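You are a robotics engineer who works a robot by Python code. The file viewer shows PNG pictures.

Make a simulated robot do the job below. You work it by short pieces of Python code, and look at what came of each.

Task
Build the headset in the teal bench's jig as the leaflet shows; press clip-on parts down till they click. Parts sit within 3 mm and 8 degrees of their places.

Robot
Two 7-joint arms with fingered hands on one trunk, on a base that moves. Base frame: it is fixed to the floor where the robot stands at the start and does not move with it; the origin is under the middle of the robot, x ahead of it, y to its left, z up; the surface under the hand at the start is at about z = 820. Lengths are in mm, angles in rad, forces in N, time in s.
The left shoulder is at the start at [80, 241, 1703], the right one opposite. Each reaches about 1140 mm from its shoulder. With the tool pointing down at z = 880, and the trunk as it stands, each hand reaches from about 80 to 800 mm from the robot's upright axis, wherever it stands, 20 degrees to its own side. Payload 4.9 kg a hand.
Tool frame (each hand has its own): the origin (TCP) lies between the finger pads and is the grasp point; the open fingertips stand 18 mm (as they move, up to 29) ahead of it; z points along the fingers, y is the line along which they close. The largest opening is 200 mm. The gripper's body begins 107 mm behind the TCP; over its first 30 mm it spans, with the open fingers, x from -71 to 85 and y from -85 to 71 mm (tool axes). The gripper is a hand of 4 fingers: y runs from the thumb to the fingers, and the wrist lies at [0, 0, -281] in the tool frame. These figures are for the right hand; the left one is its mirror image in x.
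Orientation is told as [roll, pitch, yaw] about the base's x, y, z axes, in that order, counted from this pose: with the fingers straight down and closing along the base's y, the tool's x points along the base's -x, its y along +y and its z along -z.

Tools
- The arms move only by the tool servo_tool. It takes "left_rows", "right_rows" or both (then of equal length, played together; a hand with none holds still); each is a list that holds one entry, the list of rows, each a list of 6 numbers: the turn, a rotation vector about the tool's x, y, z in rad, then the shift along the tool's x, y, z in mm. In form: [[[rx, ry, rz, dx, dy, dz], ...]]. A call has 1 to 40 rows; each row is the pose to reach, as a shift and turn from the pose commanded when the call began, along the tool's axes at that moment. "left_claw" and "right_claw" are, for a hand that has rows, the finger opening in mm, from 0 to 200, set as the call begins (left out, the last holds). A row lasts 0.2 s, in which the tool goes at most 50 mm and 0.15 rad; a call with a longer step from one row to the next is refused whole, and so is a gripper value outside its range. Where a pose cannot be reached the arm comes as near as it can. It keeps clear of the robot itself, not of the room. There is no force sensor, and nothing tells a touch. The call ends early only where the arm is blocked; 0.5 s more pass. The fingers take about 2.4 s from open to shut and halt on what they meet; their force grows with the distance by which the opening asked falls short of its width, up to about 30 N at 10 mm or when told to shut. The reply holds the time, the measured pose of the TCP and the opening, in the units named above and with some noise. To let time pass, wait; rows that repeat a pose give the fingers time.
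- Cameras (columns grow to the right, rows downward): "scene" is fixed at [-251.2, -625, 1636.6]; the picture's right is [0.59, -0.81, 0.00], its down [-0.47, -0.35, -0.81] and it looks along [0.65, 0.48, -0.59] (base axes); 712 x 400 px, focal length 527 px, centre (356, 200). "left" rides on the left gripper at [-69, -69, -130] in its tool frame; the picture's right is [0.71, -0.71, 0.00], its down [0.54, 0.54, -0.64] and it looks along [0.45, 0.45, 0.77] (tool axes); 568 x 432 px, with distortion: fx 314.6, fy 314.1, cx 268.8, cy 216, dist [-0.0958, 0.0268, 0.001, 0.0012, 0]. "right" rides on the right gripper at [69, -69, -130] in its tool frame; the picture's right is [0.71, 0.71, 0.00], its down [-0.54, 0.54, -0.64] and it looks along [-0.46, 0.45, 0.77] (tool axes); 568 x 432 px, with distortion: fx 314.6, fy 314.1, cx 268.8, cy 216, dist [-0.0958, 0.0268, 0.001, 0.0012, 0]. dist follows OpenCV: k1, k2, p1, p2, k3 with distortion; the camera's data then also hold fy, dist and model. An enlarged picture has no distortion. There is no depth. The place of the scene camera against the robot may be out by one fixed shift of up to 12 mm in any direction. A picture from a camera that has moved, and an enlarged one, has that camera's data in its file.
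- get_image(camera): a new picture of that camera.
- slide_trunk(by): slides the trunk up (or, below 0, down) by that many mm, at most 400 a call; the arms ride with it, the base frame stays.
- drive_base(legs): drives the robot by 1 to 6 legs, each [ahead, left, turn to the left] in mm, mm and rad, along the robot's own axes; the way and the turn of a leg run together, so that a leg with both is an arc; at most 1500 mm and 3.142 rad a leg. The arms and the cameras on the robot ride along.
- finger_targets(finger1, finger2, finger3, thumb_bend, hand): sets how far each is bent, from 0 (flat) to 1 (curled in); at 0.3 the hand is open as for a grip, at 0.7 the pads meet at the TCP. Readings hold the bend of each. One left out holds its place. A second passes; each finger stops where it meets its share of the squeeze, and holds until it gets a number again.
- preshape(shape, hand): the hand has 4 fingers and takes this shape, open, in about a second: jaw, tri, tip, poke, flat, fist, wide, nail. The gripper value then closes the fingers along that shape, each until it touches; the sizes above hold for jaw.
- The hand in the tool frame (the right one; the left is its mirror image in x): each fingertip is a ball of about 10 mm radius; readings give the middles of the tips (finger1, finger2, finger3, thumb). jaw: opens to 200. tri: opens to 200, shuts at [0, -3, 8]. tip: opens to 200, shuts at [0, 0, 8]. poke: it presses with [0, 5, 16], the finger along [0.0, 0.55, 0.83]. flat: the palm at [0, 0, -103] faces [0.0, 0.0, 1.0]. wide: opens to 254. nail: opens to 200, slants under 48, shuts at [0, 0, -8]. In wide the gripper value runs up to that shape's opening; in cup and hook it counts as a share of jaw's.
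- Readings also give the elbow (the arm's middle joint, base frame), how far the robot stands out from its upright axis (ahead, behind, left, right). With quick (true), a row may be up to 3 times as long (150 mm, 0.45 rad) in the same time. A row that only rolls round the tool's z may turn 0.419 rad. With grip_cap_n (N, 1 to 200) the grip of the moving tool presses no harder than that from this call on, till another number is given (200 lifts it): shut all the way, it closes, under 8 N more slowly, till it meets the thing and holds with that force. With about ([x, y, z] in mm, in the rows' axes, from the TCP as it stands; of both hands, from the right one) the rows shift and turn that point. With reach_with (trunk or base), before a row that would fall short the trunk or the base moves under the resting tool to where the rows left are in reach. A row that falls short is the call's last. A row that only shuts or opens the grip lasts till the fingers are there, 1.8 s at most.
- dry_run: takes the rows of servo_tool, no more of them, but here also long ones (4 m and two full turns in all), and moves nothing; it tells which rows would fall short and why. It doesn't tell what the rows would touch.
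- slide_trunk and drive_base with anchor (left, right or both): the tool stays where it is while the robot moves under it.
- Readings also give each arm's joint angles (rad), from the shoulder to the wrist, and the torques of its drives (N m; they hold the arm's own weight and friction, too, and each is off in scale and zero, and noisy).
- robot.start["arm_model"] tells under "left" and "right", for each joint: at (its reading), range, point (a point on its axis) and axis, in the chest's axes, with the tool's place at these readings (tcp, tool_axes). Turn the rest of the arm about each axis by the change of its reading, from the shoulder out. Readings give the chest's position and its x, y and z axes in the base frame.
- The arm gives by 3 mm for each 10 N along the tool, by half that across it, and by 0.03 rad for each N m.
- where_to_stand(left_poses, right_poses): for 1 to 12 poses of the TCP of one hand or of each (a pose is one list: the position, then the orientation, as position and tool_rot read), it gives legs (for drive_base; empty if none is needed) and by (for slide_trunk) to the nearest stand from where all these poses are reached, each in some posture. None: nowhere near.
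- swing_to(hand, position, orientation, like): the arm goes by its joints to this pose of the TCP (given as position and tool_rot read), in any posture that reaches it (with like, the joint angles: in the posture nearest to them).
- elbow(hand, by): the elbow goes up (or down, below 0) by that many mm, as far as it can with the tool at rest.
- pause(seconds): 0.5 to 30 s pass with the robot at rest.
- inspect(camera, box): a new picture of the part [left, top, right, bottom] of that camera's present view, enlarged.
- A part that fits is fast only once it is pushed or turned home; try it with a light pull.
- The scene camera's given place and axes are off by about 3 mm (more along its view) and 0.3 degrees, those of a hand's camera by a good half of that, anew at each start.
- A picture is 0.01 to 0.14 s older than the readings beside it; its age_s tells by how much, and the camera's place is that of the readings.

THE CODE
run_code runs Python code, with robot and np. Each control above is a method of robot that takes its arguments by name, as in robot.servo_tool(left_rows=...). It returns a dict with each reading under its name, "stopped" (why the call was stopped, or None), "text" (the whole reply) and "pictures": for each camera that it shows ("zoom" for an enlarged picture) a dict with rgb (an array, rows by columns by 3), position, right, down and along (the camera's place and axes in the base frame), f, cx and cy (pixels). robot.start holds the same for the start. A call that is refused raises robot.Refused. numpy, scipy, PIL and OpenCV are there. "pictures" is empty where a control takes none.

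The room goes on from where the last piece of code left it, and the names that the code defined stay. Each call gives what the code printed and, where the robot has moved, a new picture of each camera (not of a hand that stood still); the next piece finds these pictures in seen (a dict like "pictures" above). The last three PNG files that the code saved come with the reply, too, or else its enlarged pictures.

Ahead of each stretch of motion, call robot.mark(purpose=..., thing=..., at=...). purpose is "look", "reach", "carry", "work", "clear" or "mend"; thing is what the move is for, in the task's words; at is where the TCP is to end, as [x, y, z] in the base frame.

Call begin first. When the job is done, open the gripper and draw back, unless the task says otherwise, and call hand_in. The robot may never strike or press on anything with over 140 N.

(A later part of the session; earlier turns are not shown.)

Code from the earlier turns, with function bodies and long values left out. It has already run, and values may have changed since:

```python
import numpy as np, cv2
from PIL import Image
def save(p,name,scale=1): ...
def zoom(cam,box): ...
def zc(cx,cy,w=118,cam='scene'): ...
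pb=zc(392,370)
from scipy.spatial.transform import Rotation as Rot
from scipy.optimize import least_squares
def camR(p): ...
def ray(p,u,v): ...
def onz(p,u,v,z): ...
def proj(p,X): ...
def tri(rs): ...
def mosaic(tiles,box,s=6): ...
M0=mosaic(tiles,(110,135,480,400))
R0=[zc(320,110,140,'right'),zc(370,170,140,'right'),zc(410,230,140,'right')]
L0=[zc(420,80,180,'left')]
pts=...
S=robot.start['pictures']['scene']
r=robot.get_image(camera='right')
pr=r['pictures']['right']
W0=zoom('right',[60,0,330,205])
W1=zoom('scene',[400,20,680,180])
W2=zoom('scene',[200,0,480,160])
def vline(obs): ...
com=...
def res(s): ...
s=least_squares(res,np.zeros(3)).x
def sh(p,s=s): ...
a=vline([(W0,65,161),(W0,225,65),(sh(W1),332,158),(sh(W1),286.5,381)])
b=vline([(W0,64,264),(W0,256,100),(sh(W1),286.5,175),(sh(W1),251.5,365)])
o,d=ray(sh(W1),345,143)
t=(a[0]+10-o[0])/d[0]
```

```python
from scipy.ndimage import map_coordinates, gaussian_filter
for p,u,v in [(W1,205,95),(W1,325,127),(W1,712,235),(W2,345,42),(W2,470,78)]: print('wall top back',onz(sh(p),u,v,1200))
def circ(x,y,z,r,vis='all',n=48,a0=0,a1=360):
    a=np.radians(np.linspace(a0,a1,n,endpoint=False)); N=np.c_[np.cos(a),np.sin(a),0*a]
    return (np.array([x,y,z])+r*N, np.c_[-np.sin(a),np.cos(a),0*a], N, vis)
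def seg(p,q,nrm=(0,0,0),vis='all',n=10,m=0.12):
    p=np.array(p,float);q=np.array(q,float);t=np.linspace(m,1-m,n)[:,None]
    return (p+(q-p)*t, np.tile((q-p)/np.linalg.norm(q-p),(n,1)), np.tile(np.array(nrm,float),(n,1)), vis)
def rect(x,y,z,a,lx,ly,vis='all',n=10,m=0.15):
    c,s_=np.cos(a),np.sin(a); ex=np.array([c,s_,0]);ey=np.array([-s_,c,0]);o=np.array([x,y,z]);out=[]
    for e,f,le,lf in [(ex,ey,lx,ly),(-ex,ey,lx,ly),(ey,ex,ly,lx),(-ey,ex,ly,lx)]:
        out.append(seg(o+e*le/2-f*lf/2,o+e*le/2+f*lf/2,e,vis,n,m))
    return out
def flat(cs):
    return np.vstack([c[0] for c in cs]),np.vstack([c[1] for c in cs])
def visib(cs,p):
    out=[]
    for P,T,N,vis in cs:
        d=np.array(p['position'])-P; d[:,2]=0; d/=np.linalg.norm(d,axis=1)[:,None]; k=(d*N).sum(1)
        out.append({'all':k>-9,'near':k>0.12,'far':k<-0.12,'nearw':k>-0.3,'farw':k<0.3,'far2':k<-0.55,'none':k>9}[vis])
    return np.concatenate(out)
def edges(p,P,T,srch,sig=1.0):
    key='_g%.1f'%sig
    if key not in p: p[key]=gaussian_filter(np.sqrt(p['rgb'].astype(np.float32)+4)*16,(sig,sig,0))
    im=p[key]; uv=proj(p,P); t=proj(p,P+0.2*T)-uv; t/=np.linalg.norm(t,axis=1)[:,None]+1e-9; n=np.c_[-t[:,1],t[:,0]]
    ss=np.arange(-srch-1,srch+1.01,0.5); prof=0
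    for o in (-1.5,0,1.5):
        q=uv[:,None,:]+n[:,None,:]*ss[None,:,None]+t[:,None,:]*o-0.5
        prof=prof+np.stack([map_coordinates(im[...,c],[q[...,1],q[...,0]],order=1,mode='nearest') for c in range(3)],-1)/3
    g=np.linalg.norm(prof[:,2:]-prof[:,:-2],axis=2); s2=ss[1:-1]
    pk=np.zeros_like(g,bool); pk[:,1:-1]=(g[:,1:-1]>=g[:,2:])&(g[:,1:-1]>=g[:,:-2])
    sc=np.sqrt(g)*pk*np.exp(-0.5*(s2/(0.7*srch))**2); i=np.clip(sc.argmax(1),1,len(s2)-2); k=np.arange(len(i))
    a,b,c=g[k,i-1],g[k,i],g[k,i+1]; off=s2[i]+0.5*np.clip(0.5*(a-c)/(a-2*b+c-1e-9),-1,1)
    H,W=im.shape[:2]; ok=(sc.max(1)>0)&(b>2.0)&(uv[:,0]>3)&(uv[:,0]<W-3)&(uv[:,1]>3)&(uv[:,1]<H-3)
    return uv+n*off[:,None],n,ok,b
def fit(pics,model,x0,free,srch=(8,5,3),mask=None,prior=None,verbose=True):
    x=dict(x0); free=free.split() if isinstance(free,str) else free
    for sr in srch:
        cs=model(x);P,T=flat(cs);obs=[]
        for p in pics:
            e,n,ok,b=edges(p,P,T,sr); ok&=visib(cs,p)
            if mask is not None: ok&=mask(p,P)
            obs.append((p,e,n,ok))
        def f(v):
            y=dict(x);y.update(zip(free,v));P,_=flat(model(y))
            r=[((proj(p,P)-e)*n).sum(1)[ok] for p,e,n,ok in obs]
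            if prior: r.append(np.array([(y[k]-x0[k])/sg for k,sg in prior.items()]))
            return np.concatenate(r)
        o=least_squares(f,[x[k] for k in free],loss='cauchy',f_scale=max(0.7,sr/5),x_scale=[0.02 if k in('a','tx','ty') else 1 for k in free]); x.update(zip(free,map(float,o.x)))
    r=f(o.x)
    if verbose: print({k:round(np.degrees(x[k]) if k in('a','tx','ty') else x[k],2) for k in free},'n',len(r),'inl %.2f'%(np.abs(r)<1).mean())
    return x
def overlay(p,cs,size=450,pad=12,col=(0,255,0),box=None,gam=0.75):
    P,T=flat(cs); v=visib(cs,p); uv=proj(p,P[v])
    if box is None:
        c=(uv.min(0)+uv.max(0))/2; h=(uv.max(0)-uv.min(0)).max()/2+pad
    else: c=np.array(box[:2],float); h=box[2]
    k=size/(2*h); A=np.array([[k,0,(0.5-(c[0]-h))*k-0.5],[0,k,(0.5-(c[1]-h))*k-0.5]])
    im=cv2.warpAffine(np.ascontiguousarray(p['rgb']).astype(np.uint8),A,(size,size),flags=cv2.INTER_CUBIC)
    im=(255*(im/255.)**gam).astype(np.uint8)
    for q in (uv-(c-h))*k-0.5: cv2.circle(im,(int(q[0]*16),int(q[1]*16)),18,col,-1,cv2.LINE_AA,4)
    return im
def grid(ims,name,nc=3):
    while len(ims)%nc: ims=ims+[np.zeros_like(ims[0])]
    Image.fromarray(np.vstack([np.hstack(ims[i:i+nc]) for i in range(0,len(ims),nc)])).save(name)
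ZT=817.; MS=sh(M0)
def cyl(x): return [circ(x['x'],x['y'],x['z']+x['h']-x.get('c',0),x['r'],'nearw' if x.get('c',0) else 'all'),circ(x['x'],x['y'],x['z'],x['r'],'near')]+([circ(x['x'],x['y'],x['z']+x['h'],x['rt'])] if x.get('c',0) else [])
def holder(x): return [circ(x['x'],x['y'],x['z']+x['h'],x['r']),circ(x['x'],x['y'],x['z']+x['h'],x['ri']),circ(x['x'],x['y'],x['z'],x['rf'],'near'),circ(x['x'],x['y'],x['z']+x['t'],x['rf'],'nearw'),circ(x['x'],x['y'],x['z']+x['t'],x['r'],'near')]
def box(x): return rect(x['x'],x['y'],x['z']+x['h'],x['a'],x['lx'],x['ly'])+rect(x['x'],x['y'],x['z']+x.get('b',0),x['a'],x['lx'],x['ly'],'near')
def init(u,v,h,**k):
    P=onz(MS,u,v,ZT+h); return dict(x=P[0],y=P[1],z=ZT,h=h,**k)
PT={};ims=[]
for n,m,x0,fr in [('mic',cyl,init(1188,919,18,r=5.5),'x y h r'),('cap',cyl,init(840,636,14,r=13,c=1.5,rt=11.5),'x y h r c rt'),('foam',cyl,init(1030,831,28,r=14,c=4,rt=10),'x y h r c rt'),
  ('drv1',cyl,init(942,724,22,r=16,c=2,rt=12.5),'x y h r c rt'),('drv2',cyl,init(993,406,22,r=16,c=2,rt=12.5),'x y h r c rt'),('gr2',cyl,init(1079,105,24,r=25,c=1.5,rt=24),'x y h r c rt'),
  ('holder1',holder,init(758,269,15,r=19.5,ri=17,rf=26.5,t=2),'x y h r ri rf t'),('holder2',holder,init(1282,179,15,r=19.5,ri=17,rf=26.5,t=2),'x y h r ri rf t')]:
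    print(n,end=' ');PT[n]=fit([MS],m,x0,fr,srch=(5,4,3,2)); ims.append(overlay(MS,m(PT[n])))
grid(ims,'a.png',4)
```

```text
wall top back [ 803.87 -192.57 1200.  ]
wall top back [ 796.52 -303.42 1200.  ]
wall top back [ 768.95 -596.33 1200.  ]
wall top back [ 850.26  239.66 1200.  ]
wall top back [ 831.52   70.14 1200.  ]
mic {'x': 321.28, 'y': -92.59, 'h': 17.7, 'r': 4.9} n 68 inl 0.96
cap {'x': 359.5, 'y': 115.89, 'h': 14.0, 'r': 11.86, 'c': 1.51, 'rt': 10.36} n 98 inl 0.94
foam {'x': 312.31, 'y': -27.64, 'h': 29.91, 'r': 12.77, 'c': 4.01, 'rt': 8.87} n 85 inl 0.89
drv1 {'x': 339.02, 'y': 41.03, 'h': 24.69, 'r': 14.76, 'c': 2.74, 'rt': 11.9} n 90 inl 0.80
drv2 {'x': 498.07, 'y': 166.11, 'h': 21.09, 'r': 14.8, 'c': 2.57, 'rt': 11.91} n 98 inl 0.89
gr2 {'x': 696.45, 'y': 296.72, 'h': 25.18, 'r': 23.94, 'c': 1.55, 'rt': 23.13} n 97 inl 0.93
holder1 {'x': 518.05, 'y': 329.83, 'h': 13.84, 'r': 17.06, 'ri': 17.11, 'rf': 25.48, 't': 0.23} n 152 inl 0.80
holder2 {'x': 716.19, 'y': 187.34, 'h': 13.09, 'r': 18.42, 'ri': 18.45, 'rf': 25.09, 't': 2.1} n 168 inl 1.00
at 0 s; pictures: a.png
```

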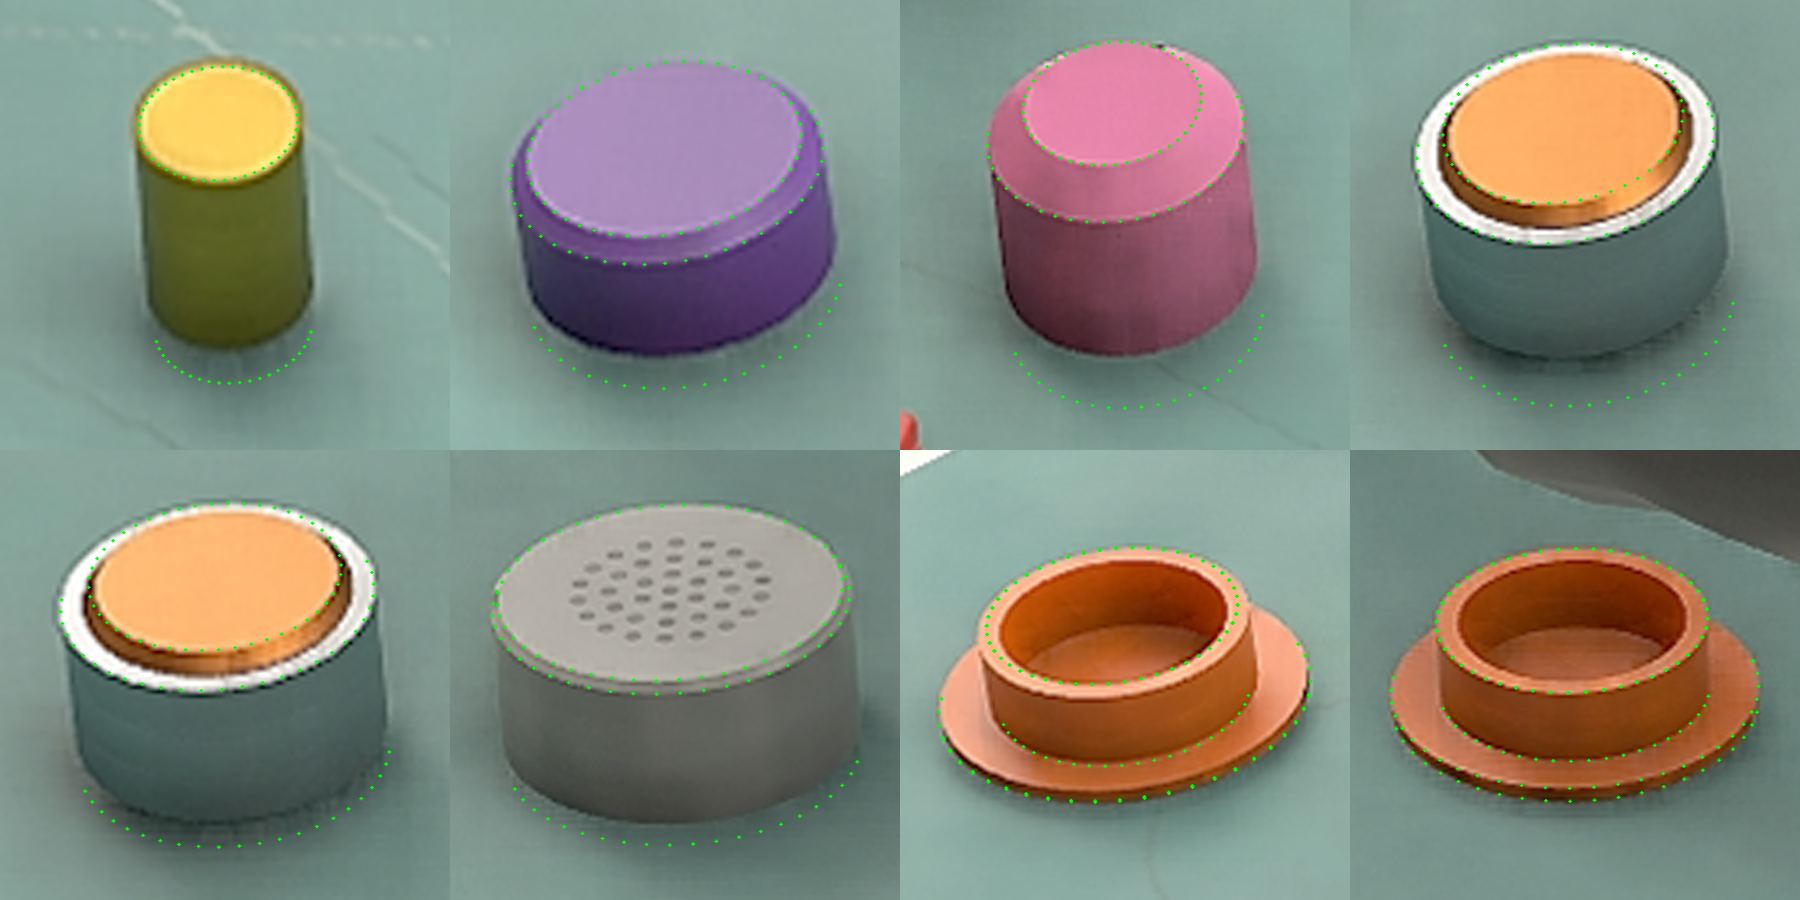

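```python
ZT=819.
ims=[]
for n,m,x0,fr in [('mic',cyl,init(1188,919,14,r=5),'x y h r'),('cap',cyl,init(840,635,11,r=11.9,c=1.5,rt=10.4),'x y h r c rt'),('foam',cyl,init(1030,830,24,r=12.8,c=4,rt=8.9),'x y h r c rt'),
  ('drv1',cyl,init(942,723,18.5,r=14.8,c=2.5,rt=11.9),'x y h r c rt'),('drv2',cyl,init(993,405,18.5,r=14.8,c=2.5,rt=11.9),'x y h r c rt'),('gr2',cyl,init(1079,105,22,r=24,c=1,rt=23),'x y h r c rt'),
  ('holder1',holder,init(758,269,13,r=18.4,ri=15.6,rf=25.1,t=2),'x y h r ri rf t'),('holder2',holder,init(1282,179,13,r=18.4,ri=15.6,rf=25.1,t=2),'x y h r ri rf t')]:
    print(n,end=' ');PT[n]=fit([MS],m,x0,fr,srch=(3,2.5,2)); ims.append(overlay(MS,m(PT[n])))
grid(ims,'a.png',4)
def crop(p,u,v,h,size=450,gam=0.75):
    k=size/(2*h); A=np.array([[k,0,(0.5-(u-h))*k-0.5],[0,k,(0.5-(v-h))*k-0.5]])
    im=cv2.warpAffine(np.ascontiguousarray(p['rgb']).astype(np.uint8),A,(size,size),flags=cv2.INTER_CUBIC)
    return (255*(im/255.)**gam).astype(np.uint8)
CR={'board':(766,1108,60),'batt':(1588,352,45),'red':(945,952,45),'blue':(725,415,45),'pad':(209,642,75),'kgrey':(943,550,45),'kyel':(988,271,45),'kgreen':(1477,262,45)}
grid([crop(MS,*c) for c in CR.values()],'b.png',4)
```

```text
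mic {'x': 321.86, 'y': -92.06, 'h': 14.91, 'r': 4.9} n 70 inl 1.00
cap {'x': 360.32, 'y': 116.92, 'h': 10.92, 'r': 11.83, 'c': 1.56, 'rt': 10.38} n 99 inl 0.97
foam {'x': 315.99, 'y': -23.66, 'h': 22.81, 'r': 12.84, 'c': 4.05, 'rt': 8.93} n 94 inl 0.97
drv1 {'x': 341.51, 'y': 43.91, 'h': 18.62, 'r': 14.78, 'c': 2.06, 'rt': 11.34} n 93 inl 0.94
drv2 {'x': 497.94, 'y': 165.85, 'h': 19.28, 'r': 14.78, 'c': 2.57, 'rt': 11.88} n 94 inl 0.88
gr2 {'x': 697.82, 'y': 298.03, 'h': 22.06, 'r': 23.94, 'c': 1.58, 'rt': 23.16} n 98 inl 0.97
holder1 {'x': 517.7, 'y': 329.35, 'h': 11.05, 'r': 18.42, 'ri': 15.48, 'rf': 25.04, 't': 0.05} n 169 inl 1.00
holder2 {'x': 716.28, 'y': 187.38, 'h': 11.0, 'r': 18.43, 'ri': 15.49, 'rf': 25.11, 't': 0.05} n 168 inl 1.00
at 0 s; pictures: a.png, b.png
```

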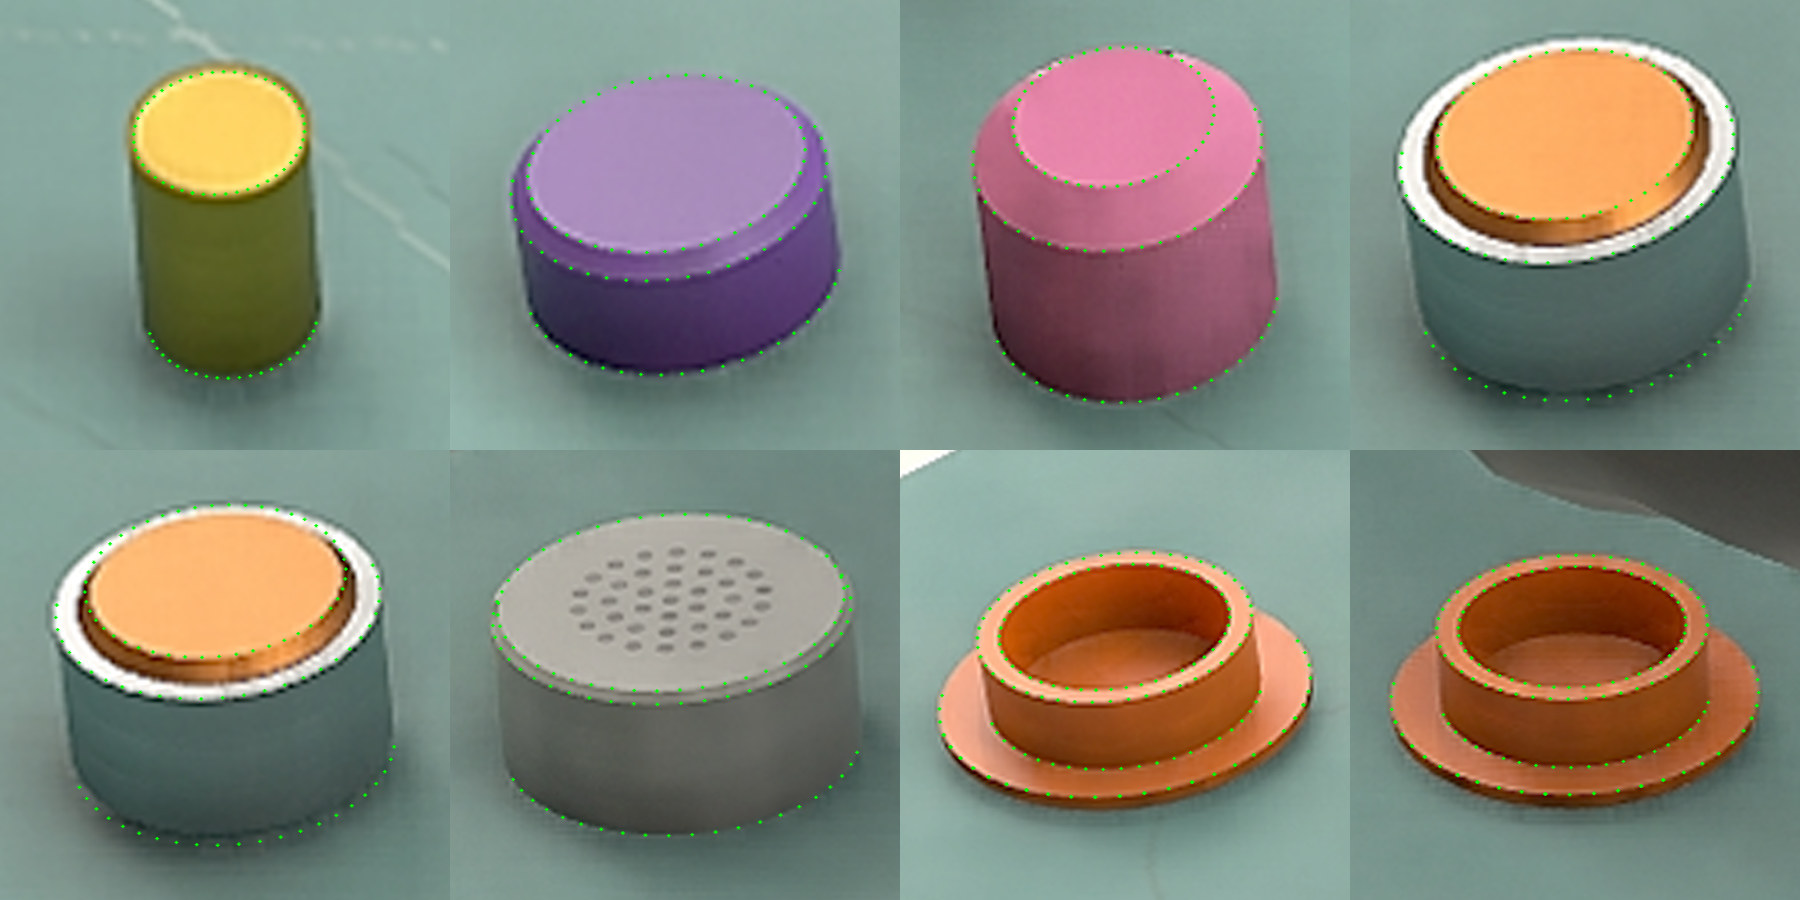

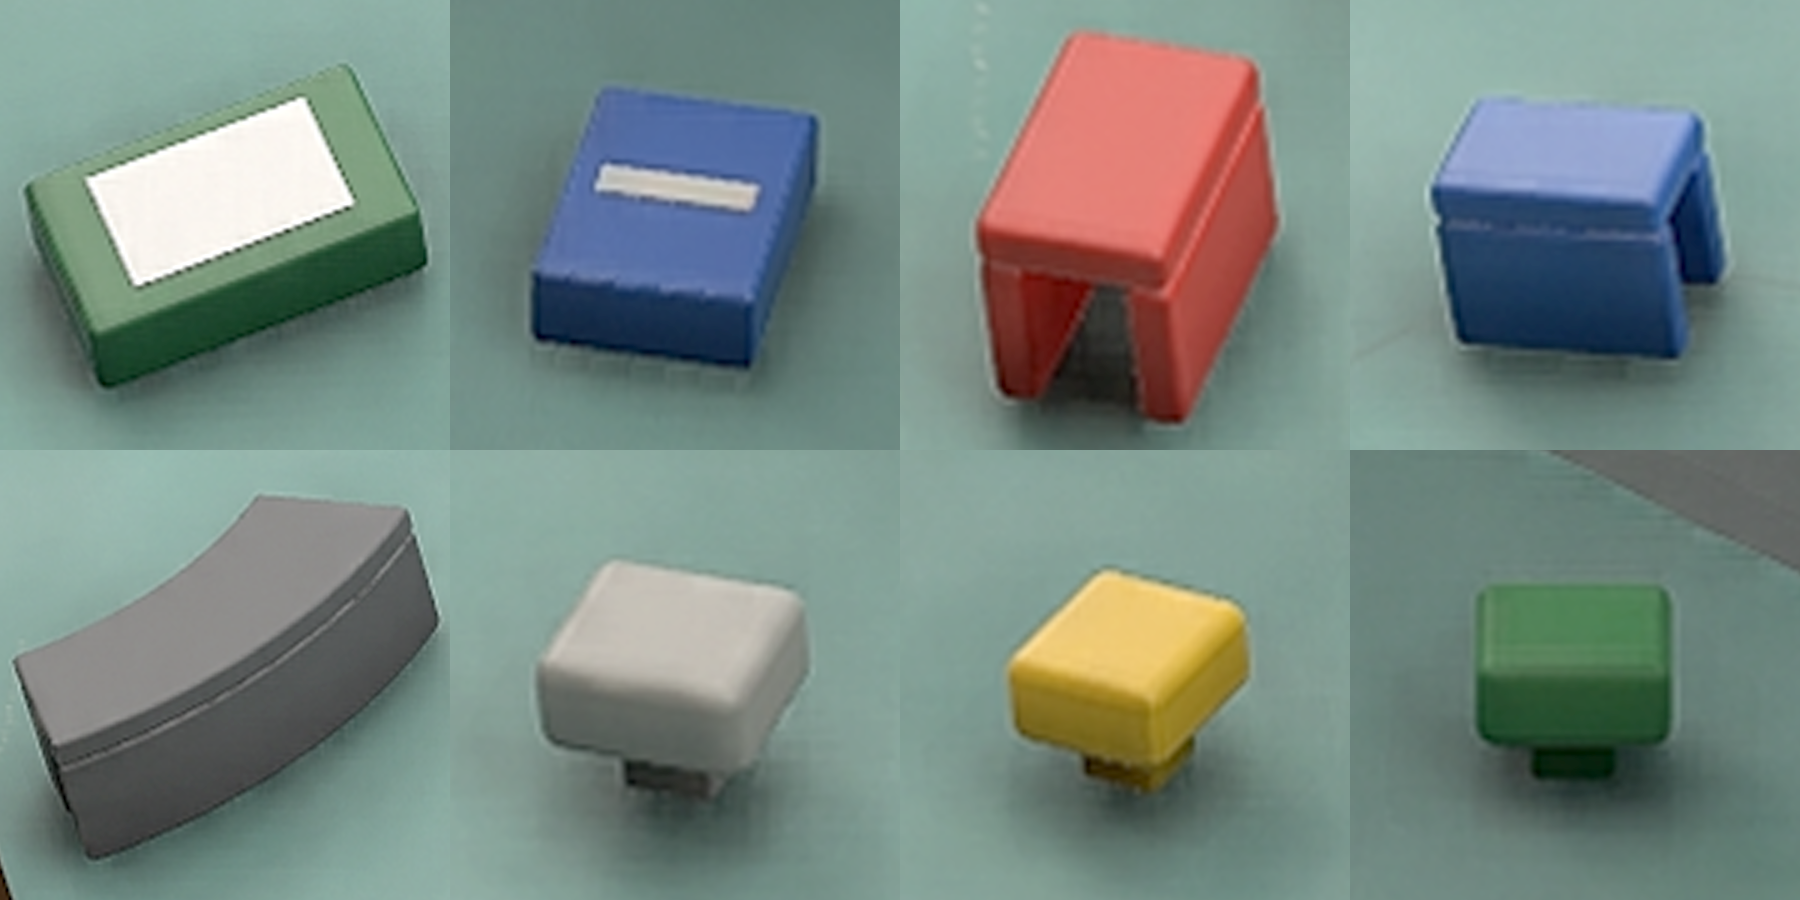

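```python
ZT=820.
def adj(p,v):
    q={k:w for k,w in p.items()}; R=camR(p)@Rot.from_rotvec(v[3:]).as_matrix().T
    q['position']=np.array(p['position'])+v[:3]; q['right'],q['down'],q['along']=R; return q
hs=[22.3,9,22.3,13,13,None,None,None,None]
def res(v):
    out=[];m=adj(M0,v)
    for (a,b),h in zip(com,hs):
        X,e=tri([ray(m,*a),ray(*b)])
        o1,d1=ray(m,*a);o2,d2=ray(*b);n=np.cross(d1,d2);n/=np.linalg.norm(n); out.append(n@(o1-o2)/1.0)
        if h: out.append((X[2]-ZT-h)/3)
    return np.r_[out,v[:2]/8,(m['position'][2]-ZT-811)/1.5,v[3:]/0.005]
SV=least_squares(res,np.zeros(6),x_scale=[1,1,1,.001,.001,.001]).x; print(SV[:3],np.degrees(SV[3:]),res(SV))
MS=adj(M0,SV)
def cp(n,i,u,v):
    c=CR[n]; return (c[0]-c[2]+(u-450*(i%4))*2*c[2]/450, c[1]-c[2]+(v-450*(i//4))*2*c[2]/450)
def hgt(p,bot,top,z=None):
    B=onz(p,*bot,ZT if z is None else z); o,d=ray(p,*top); X,_=tri([(o,d),(B,np.array([0,0,1.]))]); return X[2]-B[2]
def quad(n,i,cs,h):
    Q=np.array([onz(MS,*cp(n,i,*c),ZT+h) for c in cs]); e1=(Q[1]-Q[0]+Q[2]-Q[3])/2; e2=(Q[3]-Q[0]+Q[2]-Q[1])/2
    return dict(x=Q[:,0].mean(),y=Q[:,1].mean(),z=ZT,h=h,a=np.arctan2(e1[1],e1[0]),lx=np.linalg.norm(e1),ly=np.linalg.norm(e2))
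ims=[]
for i,(n,cs,b,t) in enumerate([('board',[(92,337),(422,212),(346,62),(22,186)],(102,390),(92,337)),('batt',[(752,300),(820,114),(602,86),(530,272)],(751,369),(752,300)),
   ('red',[(1165,256),(1257,60),(1072,28),(974,228)],(1184,427),(1165,256)),('blue',[(1430,184),(1662,202),(1703,110),(1478,95)],(1684,362),(1662,202))]):
    h=hgt(MS,cp(n,i,*b),cp(n,i,*t)); x=quad(n,i,cs,h); print(n,{k:round(v,2) for k,v in x.items()},np.degrees(x['a'])); PT[n]=x
    ims.append(overlay(MS,box(x)))
h=hgt(MS,cp('pad',4,90,860),cp('pad',4,54,747)); print('pad h',h,[onz(MS,*cp('pad',4,*c),ZT+h) for c in [(13,660),(54,747),(409,510),(259,494),(160,590),(255,650)]])
for i,(n,cs,b,t,sb) in enumerate([('kgrey',[(534,660),(740,700),(808,592),(606,557)],(742,783),(740,700),[(625,788),(712,799)]),('kyel',[(1003,665),(1153,703),(1250,605),(1103,567)],(1155,775),(1153,703),[(1085,777),(1152,795)]),('kgreen',[(1475,668),(1673,668),(1671,584),(1478,584)],(1673,748),(1673,668),[(1532,779),(1615,779)])]):
    s0,s1=[onz(MS,*cp(n,i+5,*c),ZT) for c in sb]; e=s1-s0; c=(s0+s1)/2+np.array([-e[1],e[0],0])/2
    top=np.mean([cp(n,i+5,*c_) for c_ in cs],0); X,_=tri([ray(MS,*top),(c,np.array([0,0,1.]))]); h=X[2]-ZT
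    x=quad(n,i+5,cs,h); print(n,'stem',np.linalg.norm(e),'capthick',hgt(MS,cp(n,i+5,*b),cp(n,i+5,*t),ZT+8),{k:round(v,2) for k,v in x.items()},np.degrees(x['a'])); PT[n]=x
    ims.append(overlay(MS,box(x)))
grid(ims,'a.png',4)
Image.fromarray(crop(MS,1320,1170,200,1200)).save('b.png')
Image.fromarray(crop(MS,1690,1400,190,1140)).save('c.png')
```

```text
[ 5.01  0.84 -6.3 ] [-0.38  0.25 -0.27] [-0.58  0.41 -0.86 -0.31 -1.04 -0.33  0.54  0.61  1.22 -0.44 -0.65  0.02  1.16  0.43  0.63  0.1  -0.47 -1.31  0.87 -0.95]
board {'x': np.float64(183.51), 'y': np.float64(-25.21), 'z': 820.0, 'h': np.float64(6.88), 'a': np.float64(-0.44), 'lx': np.float64(29.66), 'ly': np.float64(19.5)} -25.398856802751013
batt {'x': np.float64(695.91), 'y': np.float64(-1.73), 'z': 820.0, 'h': np.float64(7.4), 'a': np.float64(0.39), 'lx': np.float64(28.93), 'ly': np.float64(19.58)} 22.19773256866313
red {'x': np.float64(265.94), 'y': np.float64(-27.94), 'z': 820.0, 'h': np.float64(16.71), 'a': np.float64(0.42), 'lx': np.float64(19.04), 'ly': np.float64(13.56)} 23.95380513977581
blue {'x': np.float64(436.61), 'y': np.float64(262.84), 'z': 820.0, 'h': np.float64(16.79), 'a': np.float64(-1.06), 'lx': np.float64(19.84), 'ly': np.float64(12.93)} -60.51653004074271
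pad h 18.97324384145645 [array([196.7 , 326.88, 838.97]), array([189.59, 308.3 , 838.97]), array([245.07, 311.19, 838.97]), array([235.6 , 329.6 , 838.97]), array([216.18, 323.54, 838.97]), array([216.07, 303.75, 838.97])]
kgrey stem 7.287451357533329 capthick 8.400514598076256 {'x': np.float64(424.63), 'y': np.float64(125.06), 'z': 820.0, 'h': np.float64(14.15), 'a': np.float64(-1.21), 'lx': np.float64(17.56), 'ly': np.float64(13.91)} -69.45247315164212
kyel stem 7.00601576796392 capthick 7.72773287664279 {'x': np.float64(581.06), 'y': np.float64(246.61), 'z': 820.0, 'h': np.float64(14.25), 'a': np.float64(-1.35), 'lx': np.float64(15.35), 'ly': np.float64(17.23)} -77.18571404474838
kgreen stem 7.536076369845098 capthick 8.682969375550897 {'x': np.float64(718.18), 'y': np.float64(74.77), 'z': 820.0, 'h': np.float64(14.18), 'a': np.float64(-0.94), 'lx': np.float64(17.68), 'ly': np.float64(13.66)} -53.71169826998727
at 0 s; pictures: a.png, b.png, c.png
```

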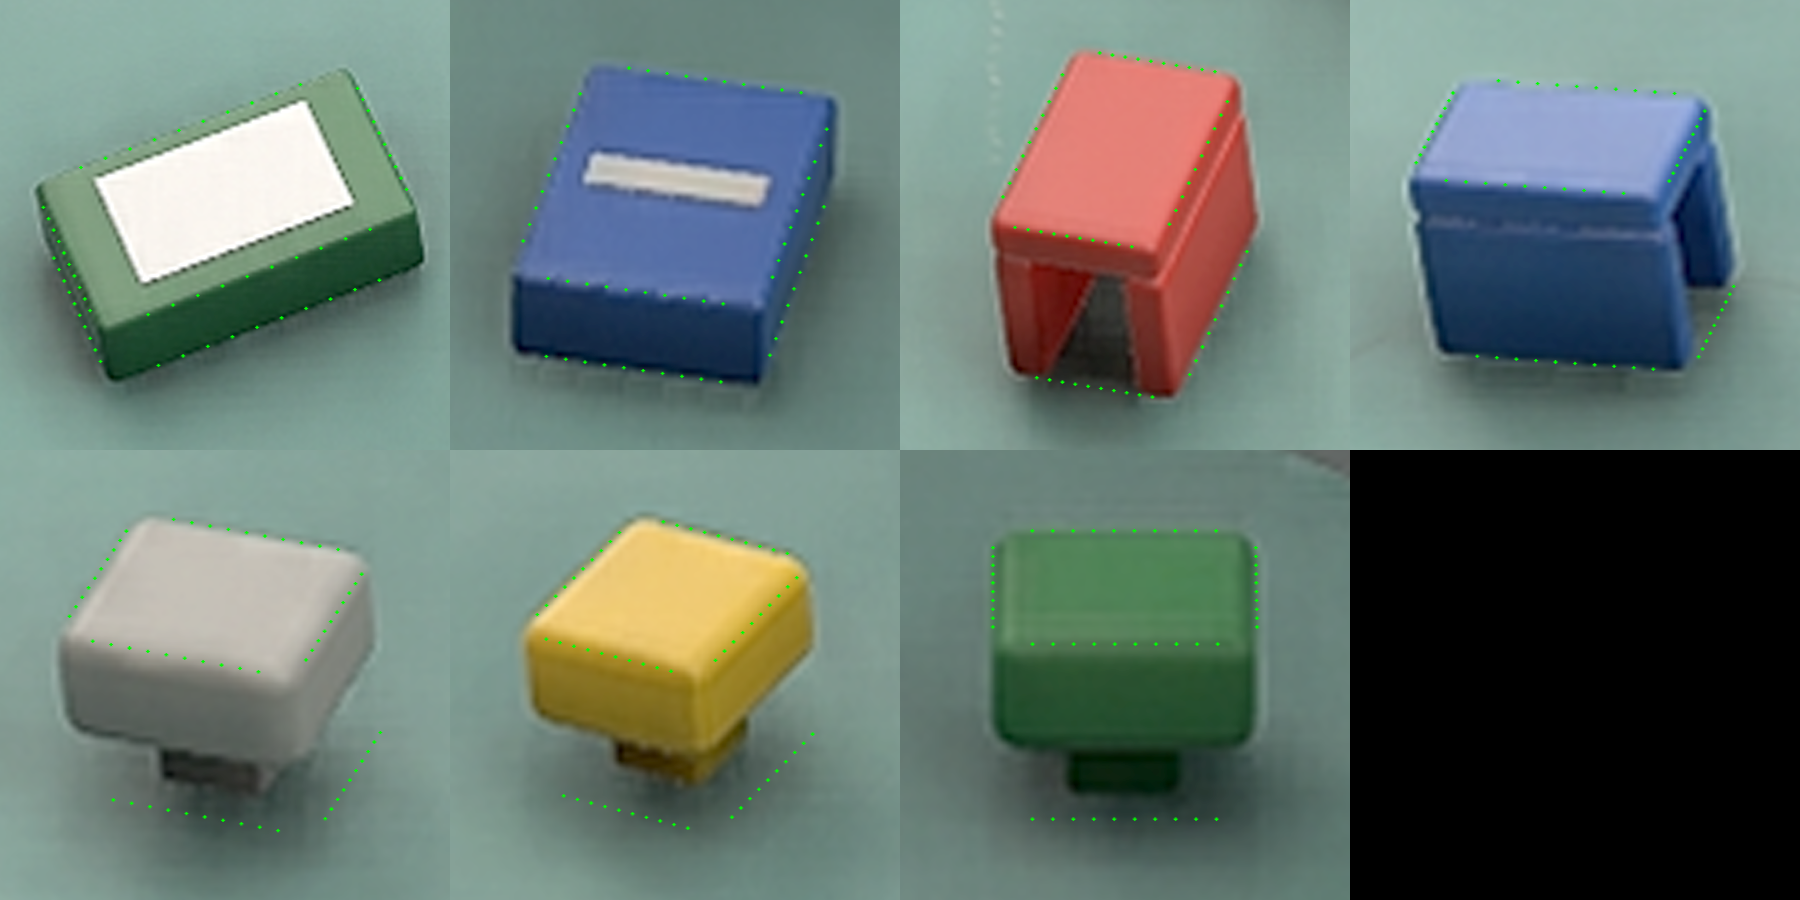

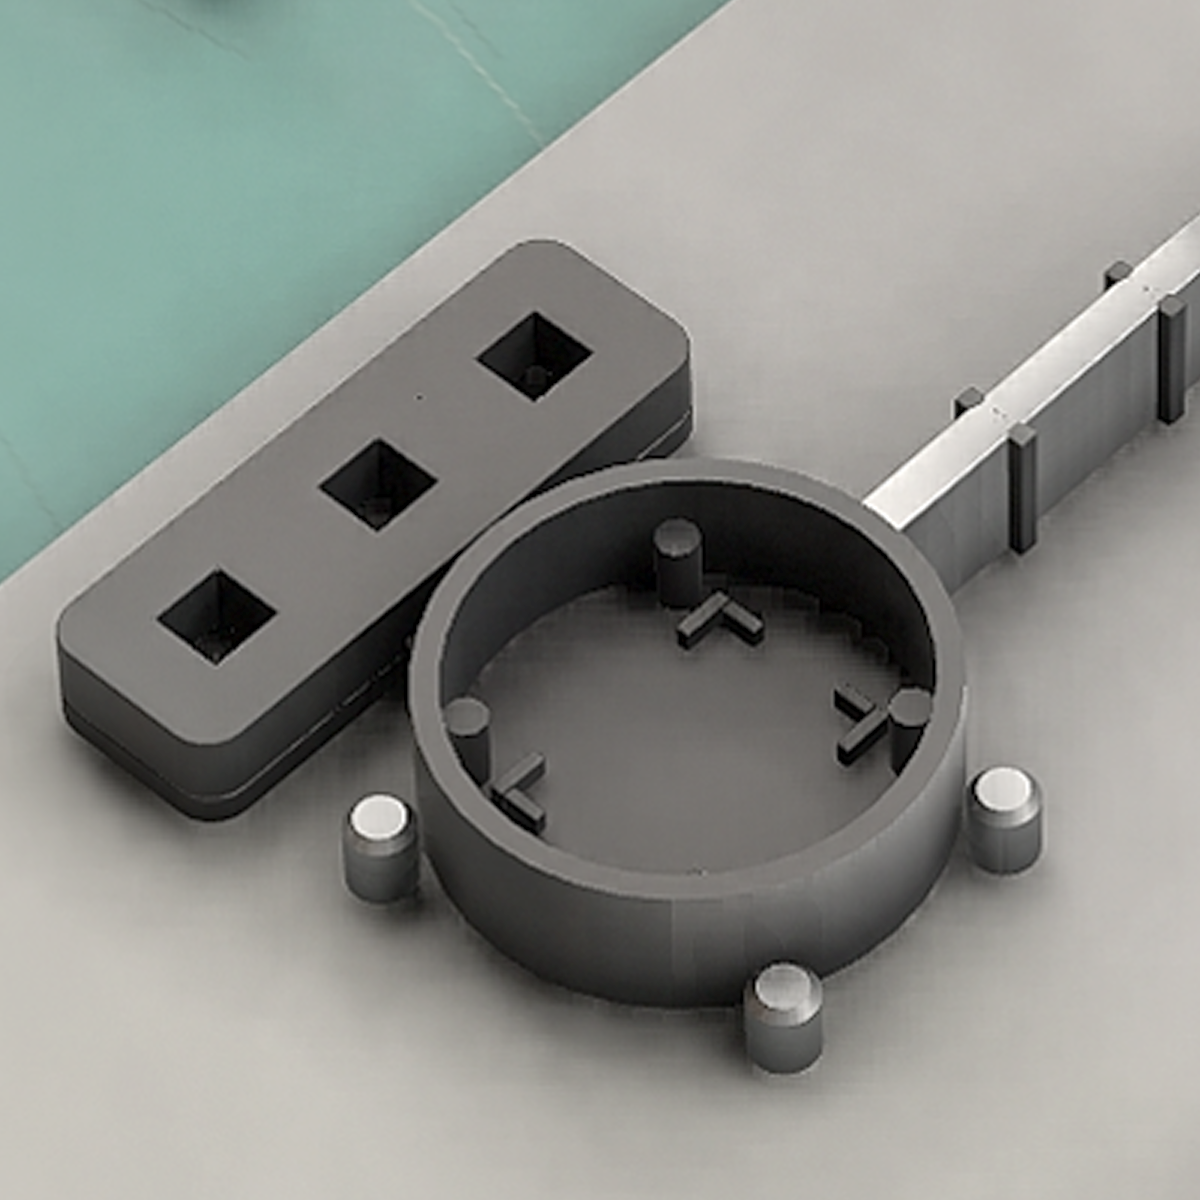

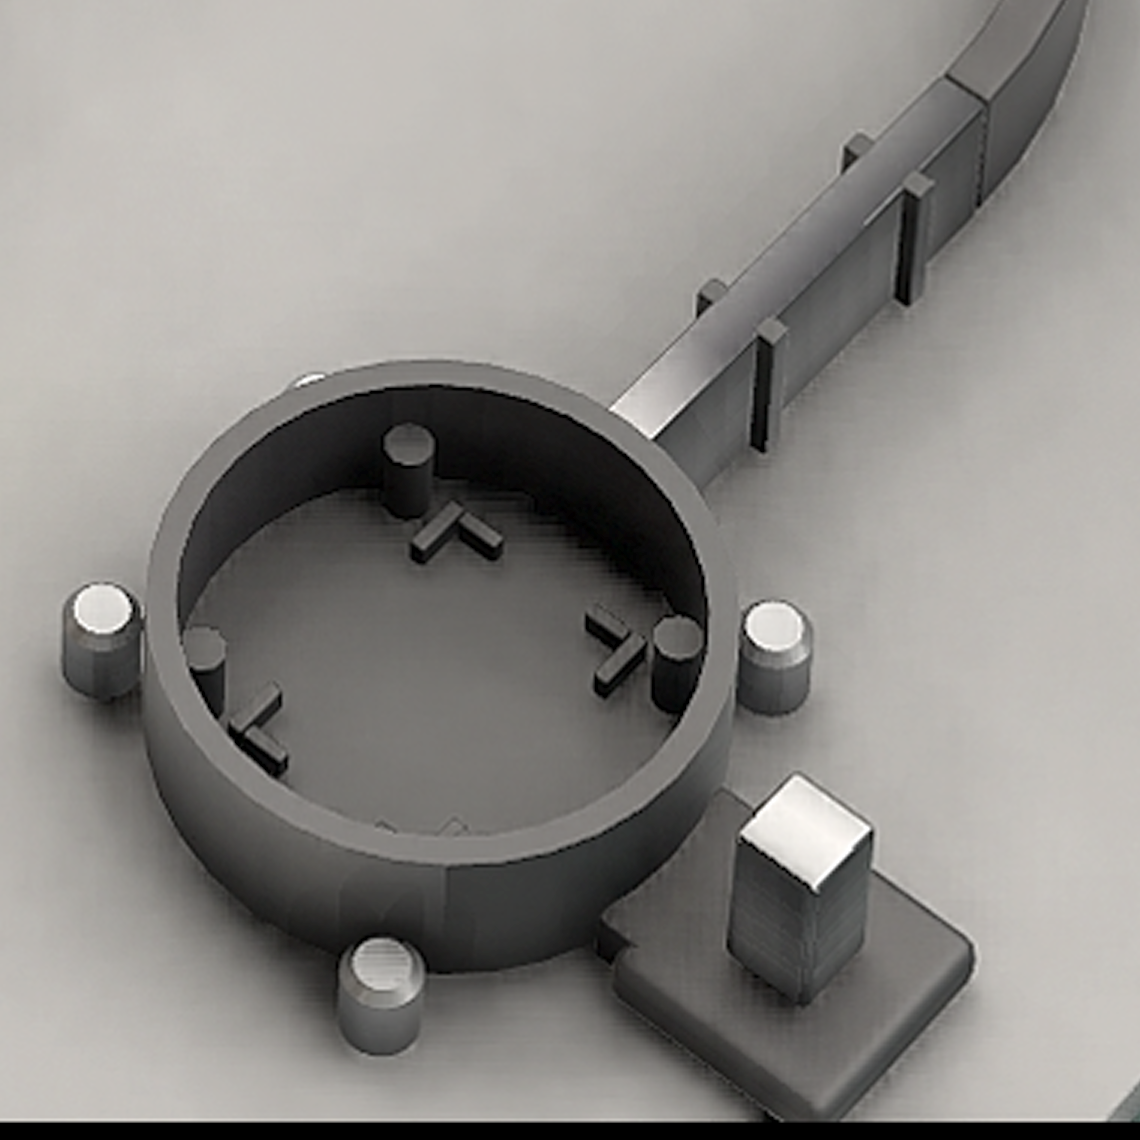

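```python
def B(u,v): return (1120+u/3,970+v/3)
def C(u,v): return (1500+u/3,1210+v/3)
# jig plate thickness from its right edge
def c2(u,v): return (u/2,v/2)
pbS=adj(pb,SV)
o,d=ray(pbS,*c2(1230,590)); print('plate edge', onz(pbS,*c2(1230,590),ZT), onz(pbS,*c2(1100,733),ZT),onz(pbS,*c2(1400,405),ZT))
ZJ=824.
print('rib h',hgt(MS,B(1022,556),B(1024,440),ZJ),hgt(MS,C(763,453),C(771,338),ZJ),'post',hgt(MS,C(806,1005),C(817,892),ZJ+5),'peg',hgt(MS,C(408,518),C(409,465),ZJ+3),'guide',hgt(MS,C(420,566),C(420,551),ZJ+3))
print('keypad h',hgt(MS,B(208,822),B(205,746),ZJ),'base',hgt(MS,C(612,962),C(614,936),ZJ))
def cup(x): return [circ(x['x'],x['y'],x['z']+x['h'],x['r'],n=72),circ(x['x'],x['y'],x['z']+x['h'],x['ri'],n=72),circ(x['x'],x['y'],x['z'],x['r'],'near',n=72)]
ims=[]
CU={}
for n,uv in [('L',B(687,677)),('R',C(443,611))]:
    P=onz(MS,*uv,ZJ+18); CU[n]=fit([MS],cup,dict(x=P[0],y=P[1],z=ZJ,h=18,r=29,ri=26),'x y h r ri',srch=(4,3,2)); ims.append(overlay(MS,cup(CU[n]),700))
grid(ims,'a.png',2)
o=np.array([(CU['L'][k]+CU['R'][k])/2 for k in 'xy']); e=np.array([CU['L'][k]-CU['R'][k] for k in 'xy']); print('sep',np.linalg.norm(e)); e/=np.linalg.norm(e); fa=np.arctan2(-e[0],e[1]); print(o,np.degrees(fa))
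def loc(P): d=P[:2]-o; return np.array([d@[e[1],-e[0]],d@e,P[2]-ZJ])
for n,z,L in [('holes',12,[B(218,567),B(278,611),B(216,666),B(157,619),B(379,437),B(439,481),B(378,533),B(317,487),B(535,310),B(593,353),B(534,403),B(475,359)]),
  ('keypad',12,[B(419,325),B(300,420),B(130,715),B(640,290),B(330,662)]),
  ('ribsL',16,[B(1024,432),B(1173,303),B(968,397),B(1117,269)]),('ribsR',16,[C(771,328),C(920,181),C(712,287),C(859,141)]),
  ('barR',16,[C(946,77),C(984,101),C(612,409),C(651,440)]),
  ('post',25,[C(797,771),C(875,830),C(817,892),C(737,833)]),('pegs',12,[C(409,443),C(677,637),C(204,648)]),('guides',5.5,[C(458,514),C(630,640),C(247,729),C(425,550),C(275,700),C(492,545),C(597,618)])]:
    print(n,[tuple(np.round(loc(onz(MS,*uv,ZJ+z)),1).tolist()[:2]) for uv in L])
# rectified leaflet top view
pl=zc(545,335)
H=cv2.getPerspectiveTransform(np.float32([[120,385],[1342,452],[828,167],[0,0]])[:3].tolist()+[[0,0]] if False else np.float32([[0,0],[1,0],[1,1],[0,1]]),np.float32([[0,0],[1,0],[1,1],[0,1]])) if False else None
Sx=adj(S,SV); BL=onz(MS,1691,845,ZT+2); BR=onz(Sx,582,385,ZT+2); TL=tri([ray(adj(W1,SV),111,314),ray(W0,456,160)])[0]; print(BL,BR,TL)
ex=(BR-BL)/np.linalg.norm(BR-BL); ey=TL-BL; ey-=ex*(ey@ex); ey/=np.linalg.norm(ey)
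def rectify(p,u0,u1,v0,v1,k=8):
    uu,vv=np.meshgrid(np.arange(u0,u1,1/k),np.arange(v1,v0,-1/k)); q=proj(adj(p,SV),BL+uu[...,None]*ex+vv[...,None]*ey).astype(np.float32)
    return (255*(cv2.remap(p['rgb'],q[...,0],q[...,1],cv2.INTER_CUBIC)/255.)**0.6).astype(np.uint8)
Image.fromarray(rectify(pl,270,390,0,100,11)).save('b.png')
Image.fromarray(crop(MS,625,548,130,1040)).save('c.png')
```

```text
plate edge [ 290.87 -409.32  820.  ] [ 258.8  -405.79  820.  ] [ 334.58 -414.35  820.  ]
rib h 18.681856004839005 18.38809444181277 post 18.026147955875103 peg 8.490396835524052 guide 2.4081651337533003
keypad h 12.19255943485166 base 4.20998796195363
{'x': 256.89, 'y': -211.51, 'h': 17.62, 'r': 28.94, 'ri': 25.9} n 172 inl 0.97
{'x': 245.32, 'y': -331.05, 'h': 17.72, 'r': 28.96, 'ri': 25.93} n 171 inl 0.96
sep 120.09856522881472
[ 251.11 -271.28] -5.527908189191054
holes [(-19.6, 110.4), (-19.5, 101.4), (-29.0, 101.0), (-28.8, 110.2), (4.4, 110.2), (4.4, 101.1), (-5.0, 100.9), (-4.9, 110.3), (28.4, 110.1), (28.2, 101.1), (18.9, 101.0), (19.1, 110.1)]
keypad [(18.5, 118.1), (0.4, 118.2), (-39.5, 103.1), (38.1, 103.5), (-20.6, 92.5)]
ribsL [(48.6, 56.5), (72.9, 56.4), (48.2, 64.2), (72.5, 64.2)]
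ribsR [(48.4, -63.3), (73.0, -63.6), (48.4, -55.8), (72.9, -55.9)]
barR [(85.3, -57.7), (85.5, -62.5), (30.1, -57.4), (29.8, -62.6)]
post [(3.8, -100.0), (3.6, -109.4), (-5.4, -109.4), (-5.4, -99.9)]
pegs [(15.9, -43.1), (15.8, -77.0), (-16.0, -43.3)]
guides [(16.5, -49.2), (16.3, -71.2), (-16.6, -49.5), (11.0, -49.4), (-12.3, -49.4), (15.9, -54.0), (16.2, -67.1)]
[ 467.43 -203.41  822.  ] [ 436.9  -620.29  822.  ] [ 612.53 -217.07 1083.86]
at 0 s; pictures: a.png, b.png, c.png
```

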